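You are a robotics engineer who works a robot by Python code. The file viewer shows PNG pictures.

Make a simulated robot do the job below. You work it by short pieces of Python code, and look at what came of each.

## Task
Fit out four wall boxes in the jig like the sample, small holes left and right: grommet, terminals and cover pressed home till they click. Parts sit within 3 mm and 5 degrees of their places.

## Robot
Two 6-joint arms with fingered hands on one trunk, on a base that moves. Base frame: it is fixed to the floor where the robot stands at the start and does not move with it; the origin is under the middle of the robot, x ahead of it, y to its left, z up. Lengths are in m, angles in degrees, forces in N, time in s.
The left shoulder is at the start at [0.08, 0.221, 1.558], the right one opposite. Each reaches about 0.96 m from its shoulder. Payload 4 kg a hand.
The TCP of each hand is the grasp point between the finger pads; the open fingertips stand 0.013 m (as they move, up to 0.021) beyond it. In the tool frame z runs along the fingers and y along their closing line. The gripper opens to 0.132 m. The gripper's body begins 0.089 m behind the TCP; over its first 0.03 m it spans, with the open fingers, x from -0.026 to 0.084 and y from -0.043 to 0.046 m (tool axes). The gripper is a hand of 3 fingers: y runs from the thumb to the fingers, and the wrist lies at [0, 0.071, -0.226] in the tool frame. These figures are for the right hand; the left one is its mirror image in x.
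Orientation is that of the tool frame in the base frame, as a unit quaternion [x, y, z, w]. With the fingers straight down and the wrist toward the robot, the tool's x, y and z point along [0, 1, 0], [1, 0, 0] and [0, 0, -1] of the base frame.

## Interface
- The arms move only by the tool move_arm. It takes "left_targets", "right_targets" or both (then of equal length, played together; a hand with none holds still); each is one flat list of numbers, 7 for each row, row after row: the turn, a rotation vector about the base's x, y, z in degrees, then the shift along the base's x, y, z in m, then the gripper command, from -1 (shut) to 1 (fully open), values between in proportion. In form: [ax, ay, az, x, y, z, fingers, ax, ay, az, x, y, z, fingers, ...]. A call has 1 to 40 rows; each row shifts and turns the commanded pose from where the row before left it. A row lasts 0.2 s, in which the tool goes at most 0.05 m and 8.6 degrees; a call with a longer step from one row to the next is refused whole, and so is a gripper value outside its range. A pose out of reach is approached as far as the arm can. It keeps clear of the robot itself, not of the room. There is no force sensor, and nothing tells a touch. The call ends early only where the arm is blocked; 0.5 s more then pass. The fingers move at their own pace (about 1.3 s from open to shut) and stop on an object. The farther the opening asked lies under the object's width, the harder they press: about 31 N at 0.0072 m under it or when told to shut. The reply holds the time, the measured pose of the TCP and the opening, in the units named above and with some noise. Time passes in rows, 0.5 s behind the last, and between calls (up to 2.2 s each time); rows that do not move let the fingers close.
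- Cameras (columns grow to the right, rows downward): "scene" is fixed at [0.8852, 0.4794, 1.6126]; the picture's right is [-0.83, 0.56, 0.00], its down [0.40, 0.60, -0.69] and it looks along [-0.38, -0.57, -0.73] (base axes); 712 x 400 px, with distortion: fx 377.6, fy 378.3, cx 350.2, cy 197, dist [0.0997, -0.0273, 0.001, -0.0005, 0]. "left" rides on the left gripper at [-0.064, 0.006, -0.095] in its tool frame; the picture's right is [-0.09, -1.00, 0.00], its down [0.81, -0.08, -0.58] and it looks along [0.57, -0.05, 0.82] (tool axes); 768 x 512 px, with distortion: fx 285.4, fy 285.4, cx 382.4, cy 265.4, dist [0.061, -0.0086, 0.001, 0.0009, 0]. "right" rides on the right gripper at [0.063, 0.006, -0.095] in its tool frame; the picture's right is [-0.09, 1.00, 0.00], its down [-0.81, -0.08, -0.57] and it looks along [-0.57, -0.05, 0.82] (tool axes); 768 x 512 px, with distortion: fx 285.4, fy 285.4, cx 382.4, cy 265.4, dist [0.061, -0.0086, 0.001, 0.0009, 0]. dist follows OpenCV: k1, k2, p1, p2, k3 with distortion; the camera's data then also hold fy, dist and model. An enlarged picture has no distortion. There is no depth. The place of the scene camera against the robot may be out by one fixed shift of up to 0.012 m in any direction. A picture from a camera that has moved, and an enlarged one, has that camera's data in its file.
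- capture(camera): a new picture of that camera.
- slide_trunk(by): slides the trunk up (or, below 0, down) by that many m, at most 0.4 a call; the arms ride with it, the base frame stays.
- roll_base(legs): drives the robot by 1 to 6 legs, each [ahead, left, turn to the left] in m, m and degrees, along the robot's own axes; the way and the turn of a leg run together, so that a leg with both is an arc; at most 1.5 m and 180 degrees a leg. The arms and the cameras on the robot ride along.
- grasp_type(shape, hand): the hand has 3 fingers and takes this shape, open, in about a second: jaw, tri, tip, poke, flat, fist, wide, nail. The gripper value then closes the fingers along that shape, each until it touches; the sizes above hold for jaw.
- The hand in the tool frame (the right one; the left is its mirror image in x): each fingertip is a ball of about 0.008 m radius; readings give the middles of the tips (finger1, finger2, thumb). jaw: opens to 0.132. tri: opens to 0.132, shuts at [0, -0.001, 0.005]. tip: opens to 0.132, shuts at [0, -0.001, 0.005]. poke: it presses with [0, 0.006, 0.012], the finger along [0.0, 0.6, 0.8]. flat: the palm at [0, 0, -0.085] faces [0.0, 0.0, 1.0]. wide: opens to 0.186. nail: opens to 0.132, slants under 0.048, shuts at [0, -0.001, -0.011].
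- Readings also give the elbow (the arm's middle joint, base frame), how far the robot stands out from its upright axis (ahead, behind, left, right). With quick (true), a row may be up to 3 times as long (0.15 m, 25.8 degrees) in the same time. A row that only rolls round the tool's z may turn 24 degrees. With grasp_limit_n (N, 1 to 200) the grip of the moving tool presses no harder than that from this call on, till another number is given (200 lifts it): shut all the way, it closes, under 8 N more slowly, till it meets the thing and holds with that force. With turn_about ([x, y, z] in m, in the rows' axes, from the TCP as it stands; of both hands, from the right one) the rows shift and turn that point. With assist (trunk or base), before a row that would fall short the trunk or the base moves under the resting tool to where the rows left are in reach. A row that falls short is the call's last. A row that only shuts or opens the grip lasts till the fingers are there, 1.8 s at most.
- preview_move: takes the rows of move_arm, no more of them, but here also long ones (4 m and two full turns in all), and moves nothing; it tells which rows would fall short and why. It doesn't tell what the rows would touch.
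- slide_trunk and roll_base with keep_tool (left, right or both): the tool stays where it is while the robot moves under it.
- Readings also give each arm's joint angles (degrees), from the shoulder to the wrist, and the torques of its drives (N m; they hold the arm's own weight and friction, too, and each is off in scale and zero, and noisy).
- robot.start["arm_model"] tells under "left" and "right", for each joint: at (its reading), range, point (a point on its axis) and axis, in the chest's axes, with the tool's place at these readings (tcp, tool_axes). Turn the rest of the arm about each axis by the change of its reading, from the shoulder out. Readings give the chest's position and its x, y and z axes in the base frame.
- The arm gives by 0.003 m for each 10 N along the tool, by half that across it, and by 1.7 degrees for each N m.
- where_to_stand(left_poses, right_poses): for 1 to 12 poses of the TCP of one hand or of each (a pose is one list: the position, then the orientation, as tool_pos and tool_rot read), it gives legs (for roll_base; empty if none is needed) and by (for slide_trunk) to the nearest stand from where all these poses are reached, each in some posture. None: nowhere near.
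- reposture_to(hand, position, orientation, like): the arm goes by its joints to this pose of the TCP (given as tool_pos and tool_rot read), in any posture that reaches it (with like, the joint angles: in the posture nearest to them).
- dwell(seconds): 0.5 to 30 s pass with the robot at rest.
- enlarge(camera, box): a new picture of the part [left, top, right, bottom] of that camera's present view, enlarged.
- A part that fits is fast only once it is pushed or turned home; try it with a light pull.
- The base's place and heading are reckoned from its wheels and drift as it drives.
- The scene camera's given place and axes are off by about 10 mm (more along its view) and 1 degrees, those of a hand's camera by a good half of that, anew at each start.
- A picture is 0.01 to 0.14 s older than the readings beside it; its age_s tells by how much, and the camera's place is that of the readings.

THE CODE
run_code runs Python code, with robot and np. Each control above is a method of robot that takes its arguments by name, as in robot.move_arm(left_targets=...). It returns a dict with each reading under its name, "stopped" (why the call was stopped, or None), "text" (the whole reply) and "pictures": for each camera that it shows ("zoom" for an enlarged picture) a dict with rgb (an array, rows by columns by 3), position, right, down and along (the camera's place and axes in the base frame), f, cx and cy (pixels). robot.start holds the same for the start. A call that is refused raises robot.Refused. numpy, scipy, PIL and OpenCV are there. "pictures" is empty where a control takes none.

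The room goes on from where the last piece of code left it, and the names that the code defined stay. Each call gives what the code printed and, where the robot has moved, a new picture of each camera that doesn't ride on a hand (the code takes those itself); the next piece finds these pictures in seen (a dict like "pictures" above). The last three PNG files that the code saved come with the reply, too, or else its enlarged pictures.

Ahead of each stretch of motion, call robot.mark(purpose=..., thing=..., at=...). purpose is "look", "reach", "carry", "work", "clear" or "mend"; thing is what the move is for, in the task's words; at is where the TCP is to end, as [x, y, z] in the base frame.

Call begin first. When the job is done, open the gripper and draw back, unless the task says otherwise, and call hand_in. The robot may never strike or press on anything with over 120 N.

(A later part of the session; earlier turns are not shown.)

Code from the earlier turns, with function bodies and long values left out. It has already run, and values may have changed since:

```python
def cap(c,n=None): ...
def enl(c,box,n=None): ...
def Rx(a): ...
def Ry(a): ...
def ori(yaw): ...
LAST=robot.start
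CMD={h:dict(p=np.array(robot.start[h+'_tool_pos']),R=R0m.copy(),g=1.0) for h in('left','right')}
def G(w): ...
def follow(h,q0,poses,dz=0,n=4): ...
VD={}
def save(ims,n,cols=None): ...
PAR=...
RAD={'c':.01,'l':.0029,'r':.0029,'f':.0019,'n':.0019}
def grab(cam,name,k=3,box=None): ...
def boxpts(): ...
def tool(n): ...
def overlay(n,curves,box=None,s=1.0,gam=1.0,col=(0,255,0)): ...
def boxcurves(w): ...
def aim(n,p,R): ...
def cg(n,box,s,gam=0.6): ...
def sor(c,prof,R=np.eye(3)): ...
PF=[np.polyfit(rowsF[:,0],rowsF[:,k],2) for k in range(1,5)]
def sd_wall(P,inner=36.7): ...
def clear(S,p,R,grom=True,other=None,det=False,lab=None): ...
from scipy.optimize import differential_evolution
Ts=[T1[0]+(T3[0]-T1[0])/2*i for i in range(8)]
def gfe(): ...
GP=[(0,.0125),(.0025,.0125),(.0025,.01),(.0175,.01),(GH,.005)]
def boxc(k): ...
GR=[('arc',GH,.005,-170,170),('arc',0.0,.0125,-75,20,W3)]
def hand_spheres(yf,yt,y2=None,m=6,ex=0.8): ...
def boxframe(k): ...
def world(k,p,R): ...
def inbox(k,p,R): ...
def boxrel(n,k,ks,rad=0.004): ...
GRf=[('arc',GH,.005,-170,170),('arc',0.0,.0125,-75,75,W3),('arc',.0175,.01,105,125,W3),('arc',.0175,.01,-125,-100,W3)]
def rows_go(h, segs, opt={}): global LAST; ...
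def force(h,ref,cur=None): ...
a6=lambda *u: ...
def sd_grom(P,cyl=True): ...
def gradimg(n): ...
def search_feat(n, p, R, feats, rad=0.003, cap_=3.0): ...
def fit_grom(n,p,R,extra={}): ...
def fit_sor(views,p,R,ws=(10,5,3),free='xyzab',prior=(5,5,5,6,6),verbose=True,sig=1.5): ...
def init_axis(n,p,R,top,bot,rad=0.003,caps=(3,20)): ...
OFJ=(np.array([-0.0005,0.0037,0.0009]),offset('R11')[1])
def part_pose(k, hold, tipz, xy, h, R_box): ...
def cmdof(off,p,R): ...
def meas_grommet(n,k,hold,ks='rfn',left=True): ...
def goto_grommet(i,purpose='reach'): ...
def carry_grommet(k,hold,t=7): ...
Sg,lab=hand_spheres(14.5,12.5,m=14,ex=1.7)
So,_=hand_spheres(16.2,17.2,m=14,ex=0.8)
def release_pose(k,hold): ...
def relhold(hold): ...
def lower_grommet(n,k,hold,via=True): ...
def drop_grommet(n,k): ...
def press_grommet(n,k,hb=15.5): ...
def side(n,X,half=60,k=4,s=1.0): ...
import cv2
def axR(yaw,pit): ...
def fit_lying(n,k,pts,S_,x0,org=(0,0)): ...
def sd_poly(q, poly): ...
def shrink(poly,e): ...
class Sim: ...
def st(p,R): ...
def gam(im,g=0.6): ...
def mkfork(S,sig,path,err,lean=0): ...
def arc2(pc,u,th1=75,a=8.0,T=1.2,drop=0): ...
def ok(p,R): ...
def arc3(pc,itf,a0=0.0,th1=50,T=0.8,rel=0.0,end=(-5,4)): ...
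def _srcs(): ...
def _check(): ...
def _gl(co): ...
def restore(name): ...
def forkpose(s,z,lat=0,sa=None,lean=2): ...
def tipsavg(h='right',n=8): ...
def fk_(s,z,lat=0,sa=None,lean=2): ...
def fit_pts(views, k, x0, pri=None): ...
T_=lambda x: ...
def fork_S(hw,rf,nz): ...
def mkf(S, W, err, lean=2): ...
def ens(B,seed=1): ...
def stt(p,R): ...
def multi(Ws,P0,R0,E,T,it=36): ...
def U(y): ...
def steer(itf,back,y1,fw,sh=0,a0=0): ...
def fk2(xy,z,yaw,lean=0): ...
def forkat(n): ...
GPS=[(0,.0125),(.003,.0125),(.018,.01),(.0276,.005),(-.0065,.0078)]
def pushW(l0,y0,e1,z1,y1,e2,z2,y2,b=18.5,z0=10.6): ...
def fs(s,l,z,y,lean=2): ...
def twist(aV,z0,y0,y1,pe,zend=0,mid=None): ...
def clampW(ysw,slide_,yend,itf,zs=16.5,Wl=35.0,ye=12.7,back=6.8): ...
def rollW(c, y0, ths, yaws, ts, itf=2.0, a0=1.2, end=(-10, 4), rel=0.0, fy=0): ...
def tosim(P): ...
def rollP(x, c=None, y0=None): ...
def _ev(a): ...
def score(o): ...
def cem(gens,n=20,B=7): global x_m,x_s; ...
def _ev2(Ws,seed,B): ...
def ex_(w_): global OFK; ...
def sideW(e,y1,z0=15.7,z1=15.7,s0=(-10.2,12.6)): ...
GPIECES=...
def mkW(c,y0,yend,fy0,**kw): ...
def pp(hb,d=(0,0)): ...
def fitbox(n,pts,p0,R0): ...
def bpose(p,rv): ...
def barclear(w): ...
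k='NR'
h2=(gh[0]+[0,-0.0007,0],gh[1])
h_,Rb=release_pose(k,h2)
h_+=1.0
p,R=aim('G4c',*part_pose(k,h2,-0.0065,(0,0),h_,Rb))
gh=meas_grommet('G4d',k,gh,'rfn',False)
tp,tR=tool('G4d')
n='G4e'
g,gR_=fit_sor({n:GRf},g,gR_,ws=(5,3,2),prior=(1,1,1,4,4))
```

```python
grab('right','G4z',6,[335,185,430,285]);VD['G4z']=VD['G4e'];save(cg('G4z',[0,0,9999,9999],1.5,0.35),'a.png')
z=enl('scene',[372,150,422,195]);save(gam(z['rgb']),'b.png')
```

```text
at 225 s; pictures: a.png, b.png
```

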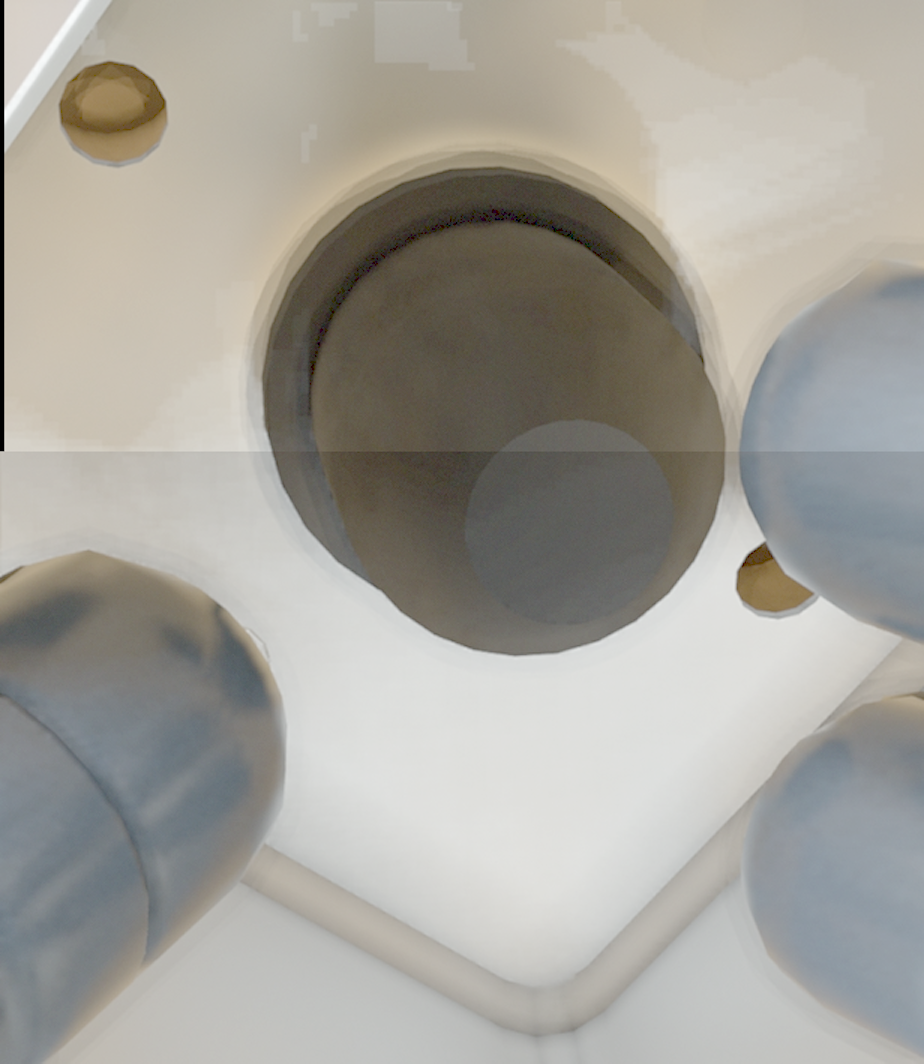

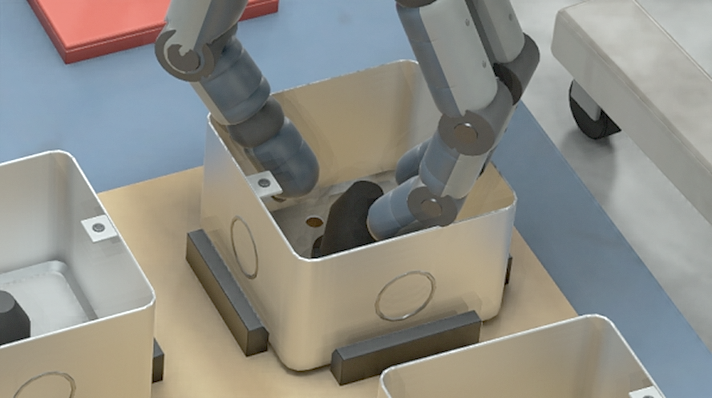

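```python
xl=fit_pts({'G4z':(1.5,{(27.6,5):[(466,525),(490,460),(570,420),(650,452),(674,520),(645,590),(570,622),(495,595)],(18,9.95):[(724,450),(705,540),(620,630),(520,655),(420,622)],(0,12.45):[(480,168),(560,180),(400,186),(650,245)],(2.8,12.45):[(264,400),(285,490),(340,565)],(2.8,10):[(500,220),(400,250),(320,350)]})},'NR',[0,0,4,180,78],pri=[5,5,2,90,20])
R_=axR(*xl[3:]);print('nose',xl[:3]+27.6*R_[:,2]);g,gR_=world('NR',xl[:3],R_)
save(overlay('G4z',sor(g,GPS[:4],gR_)+boxcurves(boxframe('NR')),box=np.array([0,0,9999,9999]),s=1.2,gam=.4),'a.png')
```

```text
[ -0.    0.2   3.9 206.   77.8] [ 0.3  0.4 -0.5 -0.2  0.4  1.5 -0.4 -0.2 -1.1 -0.6 -0.3 -0.3 -1.5 -0.2  0.7 -0.5  1.3  1.8  0.3  1.5  0.7 -1.8 -0.8 -0.   0.  -0.   0.3 -0. ]
nose [-5.2702 -2.3177 30.9248]
at 225 s; pictures: a.png
```

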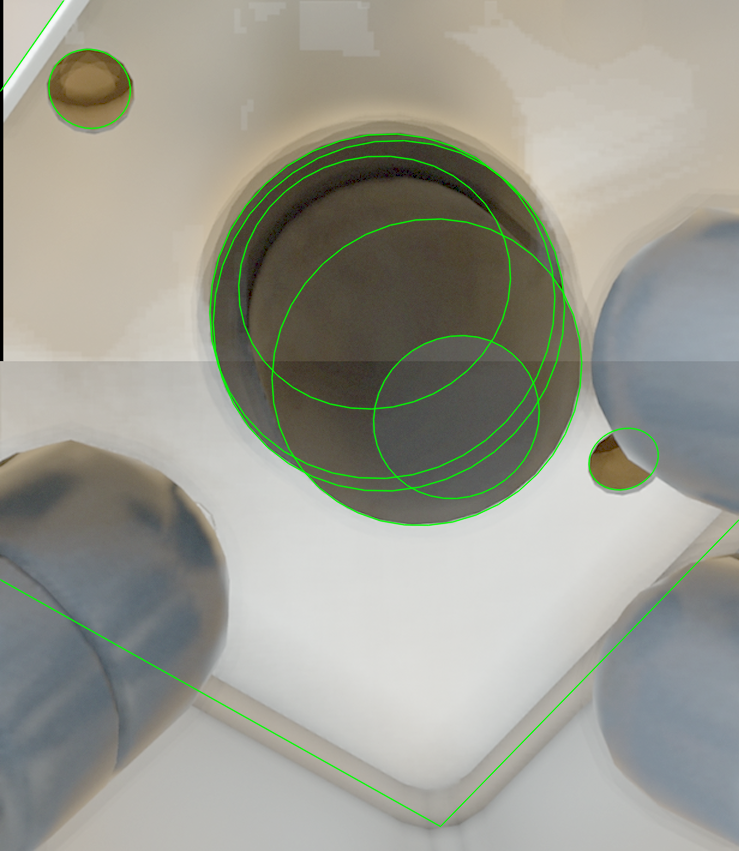

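```python
GS0=Sim(GPIECES,10.0)
def tipS(yf,yt):
    S=[]
    for x in(12,-12):
        S+=[(x,yf,4.8,8),(x,yf+5,-1.5,8),(x-np.sign(x)*3.3,yf+1,14,.9)]
    S+=[(0,-yt,4,8.5),(0,-yt-5.5,-3,8.7),(4,-yt-2,13.3,.9),(-4,-yt-2,13.3,.9),(0,-yt-2,13.3,.9),(0,-yt-6,11,1)]
    return np.array(S,float)
def tipfork(Ws,B,err,t=2.5,phi=135):
    # W rows: t,x,y,zball,yf ; pocket point (0,cy,4.6)
    R=ori(phi)@Rx(-t);Ws=np.array(Ws,float)
    def f(tt):
        o=[]
        for W in Ws:
            w=[np.interp(tt,W[:,0],W[:,j]) for j in range(1,6)];S=tipS(w[3],w[3]);S[:,:3]=(S[:,:3]-[0,w[4],4.6])@R.T+w[:3];S=np.repeat(S[None],B,0);S[...,:3]+=err[:,None];o.append(S)
        return np.concatenate(o)
    return f
B=12;mu=np.linspace(.5,1.2,B);r_=np.random.default_rng(0);muf=r_.uniform(.5,1.3,B);err=r_.normal(0,.5,(B,3))
P0=np.tile([0,0.2,4.1],(B,1));R0=np.tile(axR(206,77.8),(B,1,1));P0,R0=GS0.run(P0,R0,mu,muf,T=.3);print(stt(P0,R0).round(1).T[[0,1,2,4]])
no=np.array([-5.3,-2.3])
Ws=[[(0,0,0,43,5,4),(.3,0,0,38,5,4),(.6,0,0,35,5,4),(.9,0,0,32,5,4),(1.1,0,0,40,5,4)],
    [(0,*no,43,5,4),(.3,*no,37.5,5,4),(.6,*(-.2*no),36.5,5,4),(.9,0,0,32,5,4),(1.1,0,0,40,5,4)],
    [(0,*(.9*no),43,11,3),(.3,*(.9*no),35,10,3),(.6,*(-.3*no),34.5,10,3),(.9,0,0,31,9,3),(1.1,0,0,40,9,3)],
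    [(0,0,0,39,17,3),(.3,0,0,34.5,14,3),(.6,0,0,34,9,3),(.9,0,0,31,8,3),(1.1,0,0,40,8,3)]]
rp=lambda a:np.concatenate([a]*len(Ws));p1,R1=GS0.run(rp(P0),rp(R0),rp(mu),rp(muf),tipfork(Ws,B,err),T=1.3,it=44,kk=2,K=8)
o=stt(p1,R1).reshape(len(Ws),B,5);print(o[...,4].round(0));print(o[...,2].round(1));print(GS0.fm.reshape(len(Ws),B).round(0))
```

```text
[[-0.2 -0.1  0.  -0.1  0.   0.  -0.  -0.2 -0.2 -0.2 -0.2 -0.2]
 [-0.3 -0.3 -0.1  0.1  0.  -0.   0.1 -0.2 -0.1 -0.1 -0.1 -0.1]
 [ 1.2  1.2  1.2  1.2  1.2  1.2  1.2  4.   4.1  4.1  4.1  4.1]
 [90.  90.  90.  90.  90.  90.  90.  76.6 76.4 76.4 76.3 76.3]]
[[90. 90. 90. 90. 90. 90. 90. 90. 90. 90. 90. 90.]
 [90. 90. 90. 90. 90. 90. 90. 90. 90. 90. 90. 90.]
 [90. 90. 90. 90. 90. 90. 90. 90. 90. 90. 90. 90.]
 [90. 90. 90. 90. 90. 90. 90. 88. 87. 88. 90. 90.]]
[[ 1.2  1.2  1.2  1.2  1.2  1.2  1.2  1.2  1.2  1.2  1.2  1.2]
 [ 1.2  1.2  1.2  1.2  1.2  1.2  1.2  1.2  1.2  1.2  1.2  1.2]
 [ 1.2  1.2  1.2  1.2  1.2  1.2  1.2  1.2  1.2  1.2  1.2  1.2]
 [ 1.2  1.2  1.2  1.2  1.2  1.2  1.2 11.5 11.5 11.5  1.2  1.2]]
[[38. 30. 31. 22. 32. 28. 30. 63. 56. 51. 60. 48.]
 [78. 32. 32. 23. 32. 32. 34. 53. 23. 62. 49. 52.]
 [13.  9. 10.  3.  8.  9. 10.  7.  8.  0.  7.  6.]
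 [21. 14. 15. 10. 16. 15. 16. 48. 45. 42. 15. 43.]]
at 225 s; pictures: none, as the robot has not moved
```

```python
off=(np.array([-0.0001,0.0035,0.0012]),OFJ[1]);k='NR'
robot.mark(purpose='work',thing='grommet',at=pp(15.5)[0].tolist())
rows_go('right',[(*pp(42,(-2.8,-1.2)),-1.0,4),(*pp(38,(-2.8,-1.2)),-1.0,1),(*pp(35,(.7,.3)),-1.0,3),(*pp(15.5),-1.0,5)],opt={'grasp_limit_n':200});pr=LAST
grab('right','G4p',2,[200,90,600,400])
robot.mark(purpose='clear',thing='grommet',at=pp(58)[0].tolist())
rows_go('right',[(*pp(38),G(0.002),3),(*pp(58),G(0.024),4)]);print('press force',force('right',LAST,pr)[0])
n='G4q';cap('right');grab('right',n,3,[200,90,600,400]);boxrel(n,k,'rn')
g,gR_=init_axis(n,boxc(k)+[0,0,0.0015],np.eye(3),GR[:1],GR[1:]);g,gR_=fit_sor({n:GRf},g,gR_,ws=(5,3,2),prior=(1,1,1,4,4));print('in box',inbox(k,g,gR_)[0].round(1))
save(overlay(n,sor(g,GP,gR_)+boxcurves(boxframe(k)),s=1.1,gam=.5),'a.png');save(cg('G4p',[0,0,9999,9999],1.2,.5),'b.png')
```

```text
right t 227.8 pos [ 0.337  -0.084   0.8969] err mm [ 1.8  1.3 17.1] rot err [ 0.24 -0.41 -0.01] open 0.0001 q [-40.1, -12.7, 0.0, 99.2, -36.8, -92.7, -80.1] chest z 1.5577
   tips [[0.0124, 0.0031, 0.0033], [-0.0124, 0.002, 0.0037], [0.0001, 0.0011, -0.0005]] tq [-3.41, -0.99, 0.13, -2.93, 4.76, 2.64, 0.92]
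right t 229.6 pos [ 0.3331 -0.0807  0.9236] err mm [-2.1  4.6  1.3] rot err [ 0.04 -0.11 -0.01] open 0.0253 q [-40.9, -13.6, 0.0, 104.7, -36.9, -96.9, -82.2] chest z 1.558
   tips [[0.0118, 0.0195, 0.0052], [-0.0121, 0.0198, 0.0054], [0.0004, -0.0206, 0.0042]] tq [1.12, 4.13, 0.04, 7.49, -0.47, -0.28, 0.01]
press force [ -1.1 -16.6  42.4]
G4q pose corr (base) mm [ 1.4 -1.   0.7] deg [-0.03  0.06 -0.07] cost 0.6
offset [0.3 3.2 0.5]
fit [ 0.333  -0.0781  0.8622] tilt [0.4 0.1] [('G4q', [(0, -0.1, 0.5), (1, 0.1, 0.3), (2, 0.2, 0.1), (3, 0.3, 0.1)])]
in box [0.  0.2 1.1]
at 230 s; pictures: scene, a.png, b.png
```

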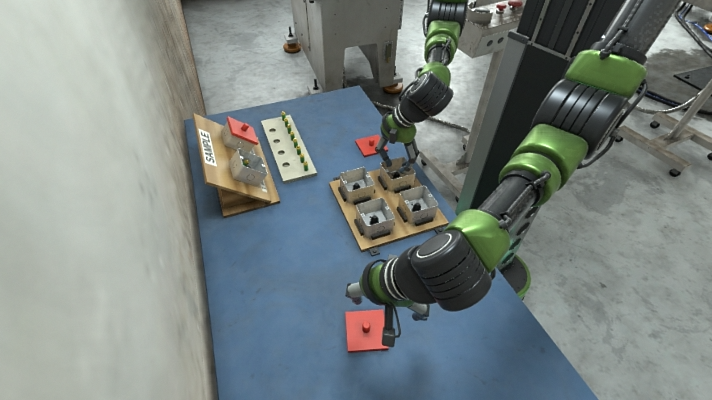

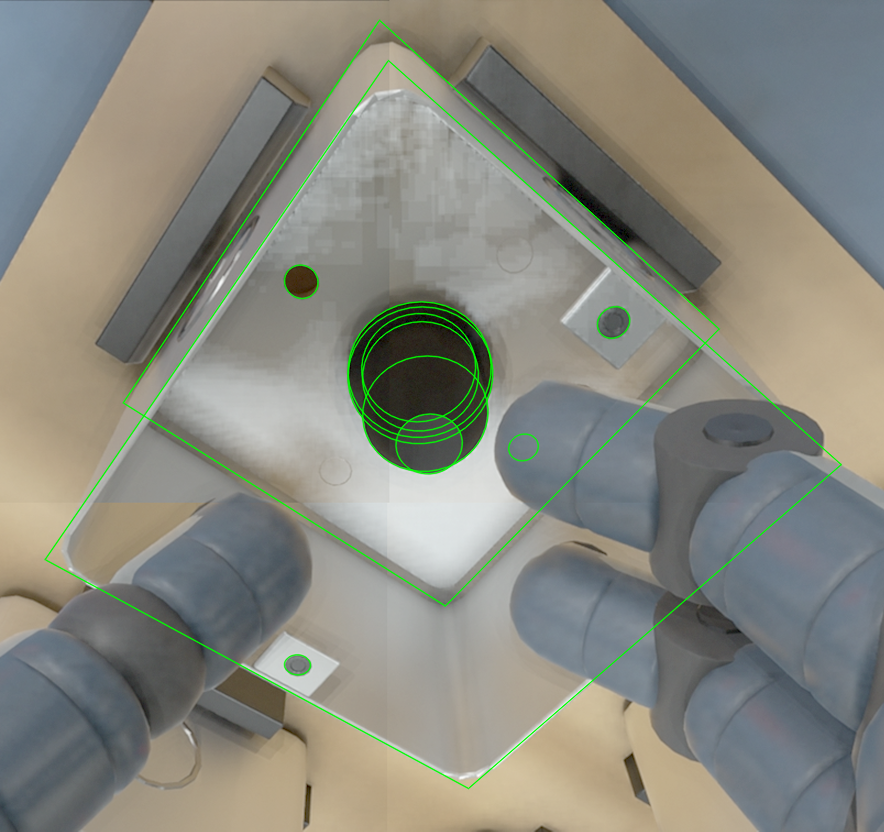

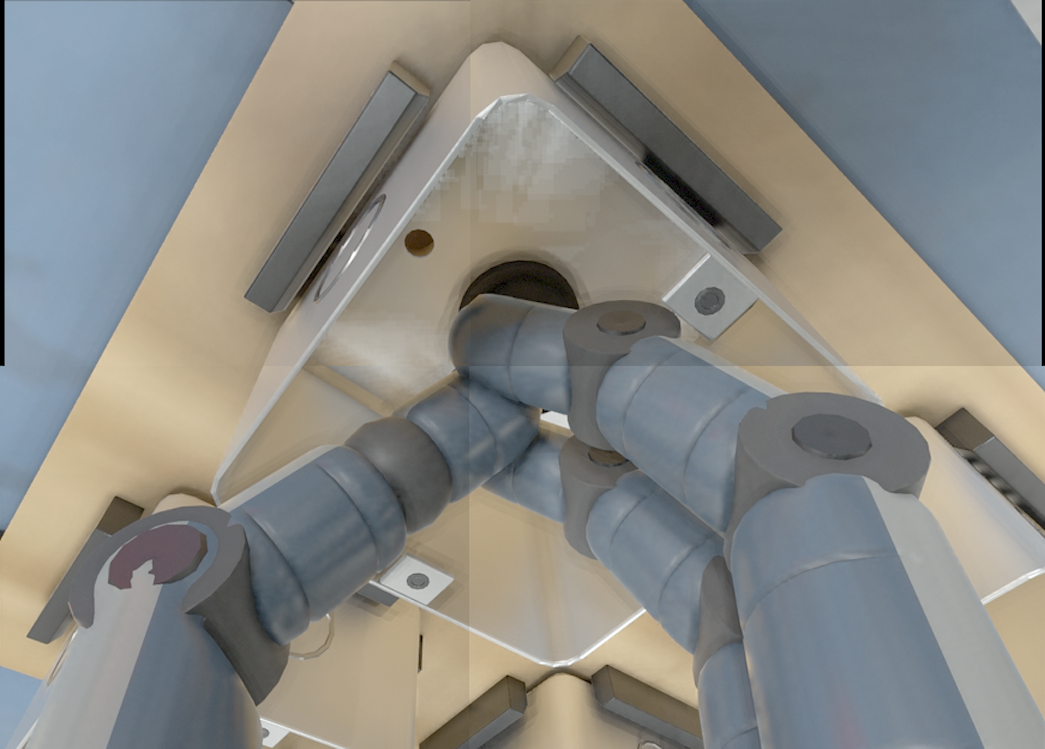

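```python
tp,tR=tool('G4e');S_,lb=hand_spheres(20.4,17.8,20.1,m=10,ex=0.5);p_,R_=inbox('NR',tp,tR);P_=p_+S_[:,:3]@R_.T;d_=sd_wall(P_)-S_[:,3]-1.4
print({l:round(d_[np.array(lb)==l].min(),1) for l in('f0','f1','g0','g1','t0','t1')})
tp,tR=tool('G4d');S_,lb=hand_spheres(16.0,13.3,15,m=10,ex=1.0);p_,R_=inbox('NR',tp,tR);P_=p_+S_[:,:3]@R_.T;d_=sd_wall(P_)-S_[:,3]-1.4
print({l:round(d_[np.array(lb)==l].min(),1) for l in('f0','f1','g0','g1','t0','t1')})
print(PF,[np.polyval(p,12) for p in PF])
def termclear(hb,x,yf,yt,y2,det=False,mode=1):
    S,lb=hand_spheres(yf if mode>0 else y2,yt,y2 if mode>0 else yf,m=10,ex=0.7);c=np.array([6.2*mode,(yf-yt)/2,4.5])
    R=ori(x[0])@Rx(x[1])@Ry(x[2]);P=np.array([0,25,hb])+(S[:,:3]-c)@R.T;dw=sd_wall(P)-S[:,3]-1.4;dg=sd_grom(P,False)-S[:,3]
    if det: return {l:round(min(dw[np.array(lb)==l].min(),dg[np.array(lb)==l].min()),1) for l in('f0','f1','g0','g1','t0','t1','gn','fn')}
    return min(dw.min(),dg.min())
for hb_ in(34,36,38,40):
    for lim in(0.01,8,20):
        r=differential_evolution(lambda x:-termclear(hb_,x,12,11.3,10.5),[(-45,10),(-lim,lim),(-lim,lim)],seed=0,popsize=10,maxiter=40,polish=False);print(hb_,lim,round(-r.fun,1),r.x.round(0),termclear(hb_,r.x,12,11.3,10.5,True).__repr__().replace('np.float64',''))
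```

```text
{'f0': np.float64(1.3), 'f1': np.float64(0.5), 'g0': np.float64(1.7), 'g1': np.float64(0.9), 't0': np.float64(2.7), 't1': np.float64(1.1)}
{'f0': np.float64(1.5), 'f1': np.float64(0.7), 'g0': np.float64(2.6), 'g1': np.float64(1.8), 't0': np.float64(4.7), 't1': np.float64(1.7)}
[array([-0.0066,  1.2735, 12.1888]), array([-0.0001, -0.1454, -6.5336]), array([-0.0062,  0.8394, 32.3709]), array([  0.0028,  -0.4179, -34.0727])] [np.float64(26.526457209161045), np.float64(-8.285444565368106), np.float64(41.553548247473216), np.float64(-38.688155474453424)]
34 0.01 -2.2 [-6. -0. -0.] {'f0': (-2.2), 'f1': (-2.2), 'g0': (-1.2), 'g1': (1.2), 't0': (3.3), 't1': (0.4), 'gn': (-0.5), 'fn': (1.6)}
34 8 -1.3 [-10.  -3.  -2.] {'f0': (-1.3), 'f1': (-1.3), 'g0': (-1.1), 'g1': (4.5), 't0': (2.3), 't1': (-1.3), 'gn': (-1.2), 'fn': (3.0)}
34 20 -1.3 [-10.  -3.  -3.] {'f0': (-1.3), 'f1': (-1.3), 'g0': (-1.1), 'g1': (4.6), 't0': (2.3), 't1': (-1.3), 'gn': (-1.2), 'fn': (3.1)}
36 0.01 -1.7 [-9. -0.  0.] {'f0': (-1.7), 'f1': (-1.7), 'g0': (-0.2), 'g1': (3.0), 't0': (3.6), 't1': (1.7), 'gn': (-0.6), 'fn': (2.2)}
36 8 -0.6 [-13.  -5.  -7.] {'f0': (-0.6), 'f1': (-0.1), 'g0': (2.1), 'g1': (7.5), 't0': (0.2), 't1': (-0.6), 'gn': (-0.6), 'fn': (4.8)}
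36 20 -0.6 [-13.  -5.  -7.] {'f0': (-0.6), 'f1': (-0.3), 'g0': (2.1), 'g1': (7.4), 't0': (0.2), 't1': (-0.6), 'gn': (-0.6), 'fn': (4.8)}
38 0.01 -0.9 [-12.  -0.   0.] {'f0': (-0.9), 'f1': (-0.7), 'g0': (1.1), 'g1': (5.1), 't0': (3.7), 't1': (2.9), 'gn': (-0.9), 'fn': (2.9)}
38 8 0.0 [-16.  -3.  -5.] {'f0': (0.0), 'f1': (0.0), 'g0': (2.8), 'g1': (8.4), 't0': (0.8), 't1': (0.0), 'gn': (0.0), 'fn': (4.9)}
38 20 0.0 [-16.  -3.  -5.] {'f0': (0.0), 'f1': (0.0), 'g0': (2.8), 'g1': (8.4), 't0': (0.8), 't1': (0.0), 'gn': (0.0), 'fn': (4.9)}
40 0.01 -0.4 [-16.  -0.  -0.] {'f0': (-0.0), 'f1': (-0.0), 'g0': (2.7), 'g1': (7.4), 't0': (2.5), 't1': (2.9), 'gn': (-0.4), 'fn': (3.9)}
40 8 0.7 [-19.  -2.  -2.] {'f0': (0.7), 'f1': (0.8), 'g0': (3.6), 'g1': (9.9), 't0': (0.7), 't1': (0.8), 'gn': (0.7), 'fn': (5.1)}
40 20 0.7 [-19.  -2.  -2.] {'f0': (0.7), 'f1': (0.8), 'g0': (3.6), 'g1': (9.9), 't0': (0.7), 't1': (0.8), 'gn': (0.7), 'fn': (5.1)}
at 230 s; pictures: none, as the robot has not moved
```

```python
import inspect
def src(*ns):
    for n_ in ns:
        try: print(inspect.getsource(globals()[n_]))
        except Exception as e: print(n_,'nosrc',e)
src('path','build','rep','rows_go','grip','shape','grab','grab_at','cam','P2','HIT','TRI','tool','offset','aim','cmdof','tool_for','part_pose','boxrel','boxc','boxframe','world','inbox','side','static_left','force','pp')
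```

```text
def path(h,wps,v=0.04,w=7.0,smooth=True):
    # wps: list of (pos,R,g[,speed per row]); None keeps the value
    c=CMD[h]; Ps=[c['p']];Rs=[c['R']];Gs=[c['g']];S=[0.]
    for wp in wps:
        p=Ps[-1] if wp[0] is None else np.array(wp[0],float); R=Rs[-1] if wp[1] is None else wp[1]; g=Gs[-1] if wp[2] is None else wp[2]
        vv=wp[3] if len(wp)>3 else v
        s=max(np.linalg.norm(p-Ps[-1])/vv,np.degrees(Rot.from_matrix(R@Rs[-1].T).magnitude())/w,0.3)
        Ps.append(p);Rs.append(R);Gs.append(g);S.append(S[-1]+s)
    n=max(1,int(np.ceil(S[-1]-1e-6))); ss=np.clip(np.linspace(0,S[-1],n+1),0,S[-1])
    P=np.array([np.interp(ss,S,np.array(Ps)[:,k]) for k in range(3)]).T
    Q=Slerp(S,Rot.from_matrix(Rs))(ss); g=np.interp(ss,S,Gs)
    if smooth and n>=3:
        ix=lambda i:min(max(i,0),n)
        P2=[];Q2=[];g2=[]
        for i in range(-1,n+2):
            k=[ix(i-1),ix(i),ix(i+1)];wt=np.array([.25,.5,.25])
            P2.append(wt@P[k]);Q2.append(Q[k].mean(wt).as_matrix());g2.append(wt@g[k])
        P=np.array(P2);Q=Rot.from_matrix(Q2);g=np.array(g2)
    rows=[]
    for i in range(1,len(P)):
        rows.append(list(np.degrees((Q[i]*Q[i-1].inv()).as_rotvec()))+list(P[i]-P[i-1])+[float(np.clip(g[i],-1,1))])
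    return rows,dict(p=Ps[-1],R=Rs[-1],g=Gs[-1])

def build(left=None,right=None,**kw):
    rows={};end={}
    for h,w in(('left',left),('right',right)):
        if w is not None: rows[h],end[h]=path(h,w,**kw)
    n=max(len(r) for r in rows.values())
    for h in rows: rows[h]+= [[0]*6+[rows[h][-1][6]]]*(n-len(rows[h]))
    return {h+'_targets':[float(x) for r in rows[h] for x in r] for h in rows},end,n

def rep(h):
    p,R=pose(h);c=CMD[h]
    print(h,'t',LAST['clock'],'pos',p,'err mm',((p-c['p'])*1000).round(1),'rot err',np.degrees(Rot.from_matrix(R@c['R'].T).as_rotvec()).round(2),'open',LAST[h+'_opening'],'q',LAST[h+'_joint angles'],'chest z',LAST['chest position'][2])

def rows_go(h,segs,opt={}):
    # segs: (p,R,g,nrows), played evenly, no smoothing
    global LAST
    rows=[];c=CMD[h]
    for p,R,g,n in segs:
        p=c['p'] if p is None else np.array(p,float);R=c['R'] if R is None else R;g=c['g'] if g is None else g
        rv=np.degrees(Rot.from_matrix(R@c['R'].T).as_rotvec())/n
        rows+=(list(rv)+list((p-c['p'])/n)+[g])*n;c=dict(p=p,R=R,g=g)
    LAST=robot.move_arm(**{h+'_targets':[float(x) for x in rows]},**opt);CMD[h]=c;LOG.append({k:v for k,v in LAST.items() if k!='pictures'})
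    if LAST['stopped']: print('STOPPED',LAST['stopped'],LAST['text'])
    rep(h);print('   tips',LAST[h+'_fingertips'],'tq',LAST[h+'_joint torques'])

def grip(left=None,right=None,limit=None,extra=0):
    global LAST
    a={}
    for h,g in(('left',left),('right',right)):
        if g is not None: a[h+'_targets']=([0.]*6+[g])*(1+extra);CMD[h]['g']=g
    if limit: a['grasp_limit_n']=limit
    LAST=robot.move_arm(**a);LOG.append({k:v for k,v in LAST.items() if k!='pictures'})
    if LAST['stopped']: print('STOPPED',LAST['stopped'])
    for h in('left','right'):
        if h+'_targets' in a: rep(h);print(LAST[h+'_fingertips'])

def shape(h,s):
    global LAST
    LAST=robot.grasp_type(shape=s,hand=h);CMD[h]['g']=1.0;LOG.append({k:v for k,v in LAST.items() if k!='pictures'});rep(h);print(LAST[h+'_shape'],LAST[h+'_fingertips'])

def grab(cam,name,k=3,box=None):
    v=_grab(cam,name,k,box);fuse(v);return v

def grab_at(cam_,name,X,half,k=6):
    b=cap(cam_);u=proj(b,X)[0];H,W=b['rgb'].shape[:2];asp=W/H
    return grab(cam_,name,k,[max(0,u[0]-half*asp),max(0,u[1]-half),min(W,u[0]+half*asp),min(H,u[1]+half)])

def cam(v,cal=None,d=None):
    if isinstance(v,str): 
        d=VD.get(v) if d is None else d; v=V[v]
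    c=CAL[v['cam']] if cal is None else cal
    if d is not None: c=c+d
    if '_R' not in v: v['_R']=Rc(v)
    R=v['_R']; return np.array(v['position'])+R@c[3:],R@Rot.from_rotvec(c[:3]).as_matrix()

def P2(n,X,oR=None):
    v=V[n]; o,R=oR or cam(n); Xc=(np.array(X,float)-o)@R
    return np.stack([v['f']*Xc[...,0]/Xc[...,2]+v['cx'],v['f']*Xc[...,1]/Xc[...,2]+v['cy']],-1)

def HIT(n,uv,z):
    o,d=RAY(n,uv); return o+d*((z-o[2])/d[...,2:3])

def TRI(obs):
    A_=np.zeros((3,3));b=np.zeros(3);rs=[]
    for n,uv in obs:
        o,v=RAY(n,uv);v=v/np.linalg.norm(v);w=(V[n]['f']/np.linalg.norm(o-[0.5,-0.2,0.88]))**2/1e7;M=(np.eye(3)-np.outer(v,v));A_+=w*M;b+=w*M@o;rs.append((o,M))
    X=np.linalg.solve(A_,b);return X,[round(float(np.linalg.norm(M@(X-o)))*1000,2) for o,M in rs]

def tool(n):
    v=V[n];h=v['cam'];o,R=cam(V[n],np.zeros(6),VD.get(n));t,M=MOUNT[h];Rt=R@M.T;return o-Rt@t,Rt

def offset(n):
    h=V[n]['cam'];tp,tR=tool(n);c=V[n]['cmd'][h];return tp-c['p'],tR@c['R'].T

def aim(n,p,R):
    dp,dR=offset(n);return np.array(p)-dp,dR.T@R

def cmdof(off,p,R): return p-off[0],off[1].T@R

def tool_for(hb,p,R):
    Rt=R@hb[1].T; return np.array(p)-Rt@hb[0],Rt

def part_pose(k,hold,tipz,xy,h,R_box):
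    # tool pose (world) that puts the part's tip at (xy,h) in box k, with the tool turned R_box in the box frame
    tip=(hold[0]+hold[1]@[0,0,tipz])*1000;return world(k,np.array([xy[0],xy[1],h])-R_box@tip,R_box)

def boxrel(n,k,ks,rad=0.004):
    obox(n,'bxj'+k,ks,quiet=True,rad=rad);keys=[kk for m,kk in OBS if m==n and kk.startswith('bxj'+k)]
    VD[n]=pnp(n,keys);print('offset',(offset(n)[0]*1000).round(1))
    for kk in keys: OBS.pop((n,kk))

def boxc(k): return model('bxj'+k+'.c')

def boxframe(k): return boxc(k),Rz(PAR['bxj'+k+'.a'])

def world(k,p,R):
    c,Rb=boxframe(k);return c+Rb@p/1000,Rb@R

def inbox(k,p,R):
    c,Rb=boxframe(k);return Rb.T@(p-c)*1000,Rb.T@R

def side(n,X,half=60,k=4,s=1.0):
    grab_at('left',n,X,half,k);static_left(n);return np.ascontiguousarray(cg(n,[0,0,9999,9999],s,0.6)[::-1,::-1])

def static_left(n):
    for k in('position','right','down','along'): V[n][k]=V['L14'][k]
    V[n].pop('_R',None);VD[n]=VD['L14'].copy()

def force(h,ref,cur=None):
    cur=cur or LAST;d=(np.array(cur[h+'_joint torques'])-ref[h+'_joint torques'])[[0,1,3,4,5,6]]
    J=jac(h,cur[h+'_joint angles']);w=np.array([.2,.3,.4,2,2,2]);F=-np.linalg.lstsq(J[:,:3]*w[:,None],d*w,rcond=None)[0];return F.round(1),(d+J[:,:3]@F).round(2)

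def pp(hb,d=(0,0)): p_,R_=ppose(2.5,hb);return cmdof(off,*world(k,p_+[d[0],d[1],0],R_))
at 230 s; pictures: none, as the robot has not moved
```

```python
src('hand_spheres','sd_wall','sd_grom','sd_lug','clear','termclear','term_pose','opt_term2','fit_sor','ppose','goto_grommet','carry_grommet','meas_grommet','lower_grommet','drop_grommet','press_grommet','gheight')
print({k:(round(v,5) if isinstance(v,float) else v) for k,v in PAR.items()})
print(RAD, boxpts())
```

```text
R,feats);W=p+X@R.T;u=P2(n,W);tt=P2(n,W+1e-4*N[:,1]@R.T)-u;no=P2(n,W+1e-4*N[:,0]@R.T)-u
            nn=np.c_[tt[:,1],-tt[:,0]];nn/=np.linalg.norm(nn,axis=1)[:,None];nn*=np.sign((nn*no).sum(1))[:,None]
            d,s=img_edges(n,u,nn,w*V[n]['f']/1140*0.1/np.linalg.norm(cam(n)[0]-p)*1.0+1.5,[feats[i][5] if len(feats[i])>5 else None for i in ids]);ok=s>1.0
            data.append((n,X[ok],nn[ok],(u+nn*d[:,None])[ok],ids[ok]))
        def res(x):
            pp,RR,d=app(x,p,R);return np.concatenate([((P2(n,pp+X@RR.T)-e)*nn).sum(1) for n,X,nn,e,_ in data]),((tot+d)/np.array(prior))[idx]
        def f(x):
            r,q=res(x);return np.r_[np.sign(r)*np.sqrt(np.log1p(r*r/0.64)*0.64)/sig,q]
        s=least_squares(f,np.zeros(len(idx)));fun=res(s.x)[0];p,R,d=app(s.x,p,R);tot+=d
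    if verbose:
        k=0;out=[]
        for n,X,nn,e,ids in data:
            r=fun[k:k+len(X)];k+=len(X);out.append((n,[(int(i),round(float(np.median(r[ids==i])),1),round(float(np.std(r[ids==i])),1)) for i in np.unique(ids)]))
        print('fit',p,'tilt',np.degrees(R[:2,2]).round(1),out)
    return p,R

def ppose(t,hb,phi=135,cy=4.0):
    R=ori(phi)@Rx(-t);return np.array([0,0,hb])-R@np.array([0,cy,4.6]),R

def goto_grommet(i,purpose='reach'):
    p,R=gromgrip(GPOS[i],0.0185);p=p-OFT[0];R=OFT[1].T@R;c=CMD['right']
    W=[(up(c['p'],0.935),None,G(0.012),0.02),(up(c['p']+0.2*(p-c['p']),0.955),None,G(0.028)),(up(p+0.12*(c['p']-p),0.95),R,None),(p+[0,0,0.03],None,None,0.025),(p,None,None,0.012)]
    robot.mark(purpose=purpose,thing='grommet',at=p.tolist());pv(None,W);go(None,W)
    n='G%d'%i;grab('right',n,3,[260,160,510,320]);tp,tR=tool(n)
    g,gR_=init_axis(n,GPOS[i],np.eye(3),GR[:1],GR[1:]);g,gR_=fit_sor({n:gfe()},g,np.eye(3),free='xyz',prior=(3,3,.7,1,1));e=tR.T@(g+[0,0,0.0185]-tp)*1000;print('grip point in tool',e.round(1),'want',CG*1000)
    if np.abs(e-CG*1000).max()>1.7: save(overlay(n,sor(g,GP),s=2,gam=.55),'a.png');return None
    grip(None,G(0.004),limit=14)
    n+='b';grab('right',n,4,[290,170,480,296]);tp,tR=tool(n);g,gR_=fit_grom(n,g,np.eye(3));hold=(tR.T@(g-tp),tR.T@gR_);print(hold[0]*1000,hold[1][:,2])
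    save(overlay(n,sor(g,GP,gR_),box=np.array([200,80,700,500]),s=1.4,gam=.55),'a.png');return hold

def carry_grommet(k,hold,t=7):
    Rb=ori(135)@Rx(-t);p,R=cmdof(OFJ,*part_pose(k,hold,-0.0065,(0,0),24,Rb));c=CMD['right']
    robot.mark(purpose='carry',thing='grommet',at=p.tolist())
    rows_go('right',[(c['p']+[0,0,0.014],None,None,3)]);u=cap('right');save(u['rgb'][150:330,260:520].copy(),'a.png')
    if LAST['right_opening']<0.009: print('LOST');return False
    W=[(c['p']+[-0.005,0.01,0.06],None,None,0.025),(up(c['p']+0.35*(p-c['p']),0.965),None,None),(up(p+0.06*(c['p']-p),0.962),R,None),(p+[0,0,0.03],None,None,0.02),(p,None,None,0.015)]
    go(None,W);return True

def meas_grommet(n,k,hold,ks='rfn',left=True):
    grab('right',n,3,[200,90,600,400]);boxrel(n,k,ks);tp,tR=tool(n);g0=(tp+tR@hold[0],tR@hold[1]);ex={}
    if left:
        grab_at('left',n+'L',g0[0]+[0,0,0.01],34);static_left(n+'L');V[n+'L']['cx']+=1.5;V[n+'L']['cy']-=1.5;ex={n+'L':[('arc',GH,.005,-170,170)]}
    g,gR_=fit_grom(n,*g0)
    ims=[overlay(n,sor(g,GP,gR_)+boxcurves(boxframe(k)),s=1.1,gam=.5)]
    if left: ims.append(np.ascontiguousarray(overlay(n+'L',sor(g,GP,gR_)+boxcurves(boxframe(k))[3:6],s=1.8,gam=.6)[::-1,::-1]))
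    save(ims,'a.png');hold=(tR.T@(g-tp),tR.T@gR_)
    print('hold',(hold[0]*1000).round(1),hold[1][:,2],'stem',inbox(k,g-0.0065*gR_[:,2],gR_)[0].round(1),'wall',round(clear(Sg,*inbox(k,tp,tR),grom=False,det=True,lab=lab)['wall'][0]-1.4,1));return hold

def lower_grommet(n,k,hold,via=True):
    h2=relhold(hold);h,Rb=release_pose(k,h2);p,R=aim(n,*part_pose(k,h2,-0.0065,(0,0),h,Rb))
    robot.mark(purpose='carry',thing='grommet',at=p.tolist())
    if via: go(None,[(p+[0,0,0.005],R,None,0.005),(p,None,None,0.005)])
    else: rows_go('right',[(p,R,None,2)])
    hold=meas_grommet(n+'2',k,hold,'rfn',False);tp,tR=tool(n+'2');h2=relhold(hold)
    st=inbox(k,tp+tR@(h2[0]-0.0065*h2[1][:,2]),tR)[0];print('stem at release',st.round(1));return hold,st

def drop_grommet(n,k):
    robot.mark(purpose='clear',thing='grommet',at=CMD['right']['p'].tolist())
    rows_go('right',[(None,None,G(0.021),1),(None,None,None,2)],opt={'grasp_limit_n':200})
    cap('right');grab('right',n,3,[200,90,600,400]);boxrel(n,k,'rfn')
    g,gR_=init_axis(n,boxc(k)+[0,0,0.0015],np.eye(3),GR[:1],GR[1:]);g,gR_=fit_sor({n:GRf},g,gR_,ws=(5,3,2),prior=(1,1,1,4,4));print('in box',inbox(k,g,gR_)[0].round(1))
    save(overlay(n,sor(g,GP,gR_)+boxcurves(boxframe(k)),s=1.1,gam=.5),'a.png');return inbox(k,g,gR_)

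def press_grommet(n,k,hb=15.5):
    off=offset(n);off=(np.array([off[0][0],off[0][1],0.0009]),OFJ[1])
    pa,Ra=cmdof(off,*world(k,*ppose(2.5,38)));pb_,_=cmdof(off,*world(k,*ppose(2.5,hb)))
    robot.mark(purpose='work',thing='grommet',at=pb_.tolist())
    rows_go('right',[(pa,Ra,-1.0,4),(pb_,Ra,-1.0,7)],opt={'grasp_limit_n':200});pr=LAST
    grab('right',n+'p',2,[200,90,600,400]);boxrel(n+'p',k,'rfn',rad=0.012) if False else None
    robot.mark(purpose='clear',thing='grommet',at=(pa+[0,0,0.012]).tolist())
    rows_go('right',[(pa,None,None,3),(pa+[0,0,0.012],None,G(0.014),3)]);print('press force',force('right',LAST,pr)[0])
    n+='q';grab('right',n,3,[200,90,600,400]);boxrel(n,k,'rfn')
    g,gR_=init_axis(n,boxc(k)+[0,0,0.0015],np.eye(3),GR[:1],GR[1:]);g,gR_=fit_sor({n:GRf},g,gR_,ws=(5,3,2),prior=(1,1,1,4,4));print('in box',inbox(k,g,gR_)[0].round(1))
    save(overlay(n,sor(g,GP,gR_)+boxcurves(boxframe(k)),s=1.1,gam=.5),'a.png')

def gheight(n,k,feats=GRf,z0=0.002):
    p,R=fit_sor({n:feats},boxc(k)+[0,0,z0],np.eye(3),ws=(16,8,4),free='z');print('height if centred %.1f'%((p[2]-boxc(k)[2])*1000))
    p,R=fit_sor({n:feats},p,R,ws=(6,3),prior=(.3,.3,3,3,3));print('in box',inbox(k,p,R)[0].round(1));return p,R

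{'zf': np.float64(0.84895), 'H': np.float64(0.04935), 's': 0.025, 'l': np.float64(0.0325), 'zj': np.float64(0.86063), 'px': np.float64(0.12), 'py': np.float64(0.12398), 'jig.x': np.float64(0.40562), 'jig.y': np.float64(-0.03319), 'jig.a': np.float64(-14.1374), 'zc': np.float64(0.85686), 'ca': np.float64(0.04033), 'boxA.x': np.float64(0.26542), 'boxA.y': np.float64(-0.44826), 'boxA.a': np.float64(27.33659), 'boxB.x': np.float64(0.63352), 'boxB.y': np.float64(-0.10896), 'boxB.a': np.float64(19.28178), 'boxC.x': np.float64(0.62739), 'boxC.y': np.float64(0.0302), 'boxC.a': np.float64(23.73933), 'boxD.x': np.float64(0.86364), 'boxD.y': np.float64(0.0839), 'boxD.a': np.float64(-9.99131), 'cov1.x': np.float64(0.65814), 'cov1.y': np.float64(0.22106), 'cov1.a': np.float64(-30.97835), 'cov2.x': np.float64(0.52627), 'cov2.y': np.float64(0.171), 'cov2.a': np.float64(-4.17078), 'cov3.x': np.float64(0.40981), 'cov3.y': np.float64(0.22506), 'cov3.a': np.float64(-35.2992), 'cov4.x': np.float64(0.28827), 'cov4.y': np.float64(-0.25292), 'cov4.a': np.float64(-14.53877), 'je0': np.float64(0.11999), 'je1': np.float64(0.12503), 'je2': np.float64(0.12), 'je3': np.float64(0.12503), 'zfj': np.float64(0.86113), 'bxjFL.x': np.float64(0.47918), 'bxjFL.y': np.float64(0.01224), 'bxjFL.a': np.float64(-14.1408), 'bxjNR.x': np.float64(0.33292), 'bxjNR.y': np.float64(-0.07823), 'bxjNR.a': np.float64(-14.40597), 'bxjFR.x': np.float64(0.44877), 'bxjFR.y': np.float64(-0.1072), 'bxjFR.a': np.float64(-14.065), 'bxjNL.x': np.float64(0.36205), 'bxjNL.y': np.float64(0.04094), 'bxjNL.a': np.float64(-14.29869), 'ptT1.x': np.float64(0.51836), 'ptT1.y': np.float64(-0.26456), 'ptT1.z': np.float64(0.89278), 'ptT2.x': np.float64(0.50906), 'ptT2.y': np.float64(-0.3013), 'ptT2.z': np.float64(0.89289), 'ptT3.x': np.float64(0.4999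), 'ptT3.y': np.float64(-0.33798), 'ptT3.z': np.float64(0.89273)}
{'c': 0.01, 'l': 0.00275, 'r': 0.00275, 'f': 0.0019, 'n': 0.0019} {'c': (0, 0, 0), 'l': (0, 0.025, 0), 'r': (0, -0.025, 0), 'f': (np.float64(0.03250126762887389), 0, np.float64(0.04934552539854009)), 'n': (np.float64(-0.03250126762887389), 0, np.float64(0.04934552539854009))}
at 230 s; pictures: none, as the robot has not moved
```

```python
a=cap('scene');b=cap('right');c_=cap('left')
save([cv2.resize(a['rgb'],None,fx=2,fy=2,interpolation=cv2.INTER_CUBIC)],'s.png')
save([gam(b['rgb']),gam(c_['rgb'])],'h.png')
print(np.array(Ts).round(4))
```

```text
[[ 0.5184 -0.2646  0.8928]
 [ 0.5091 -0.3013  0.8928]
 [ 0.4999 -0.338   0.8927]
 [ 0.4907 -0.3747  0.8927]
 [ 0.4814 -0.4114  0.8927]
 [ 0.4722 -0.4481  0.8926]
 [ 0.463  -0.4848  0.8926]
 [ 0.4538 -0.5215  0.8926]]
at 230 s; pictures: s.png, h.png
```

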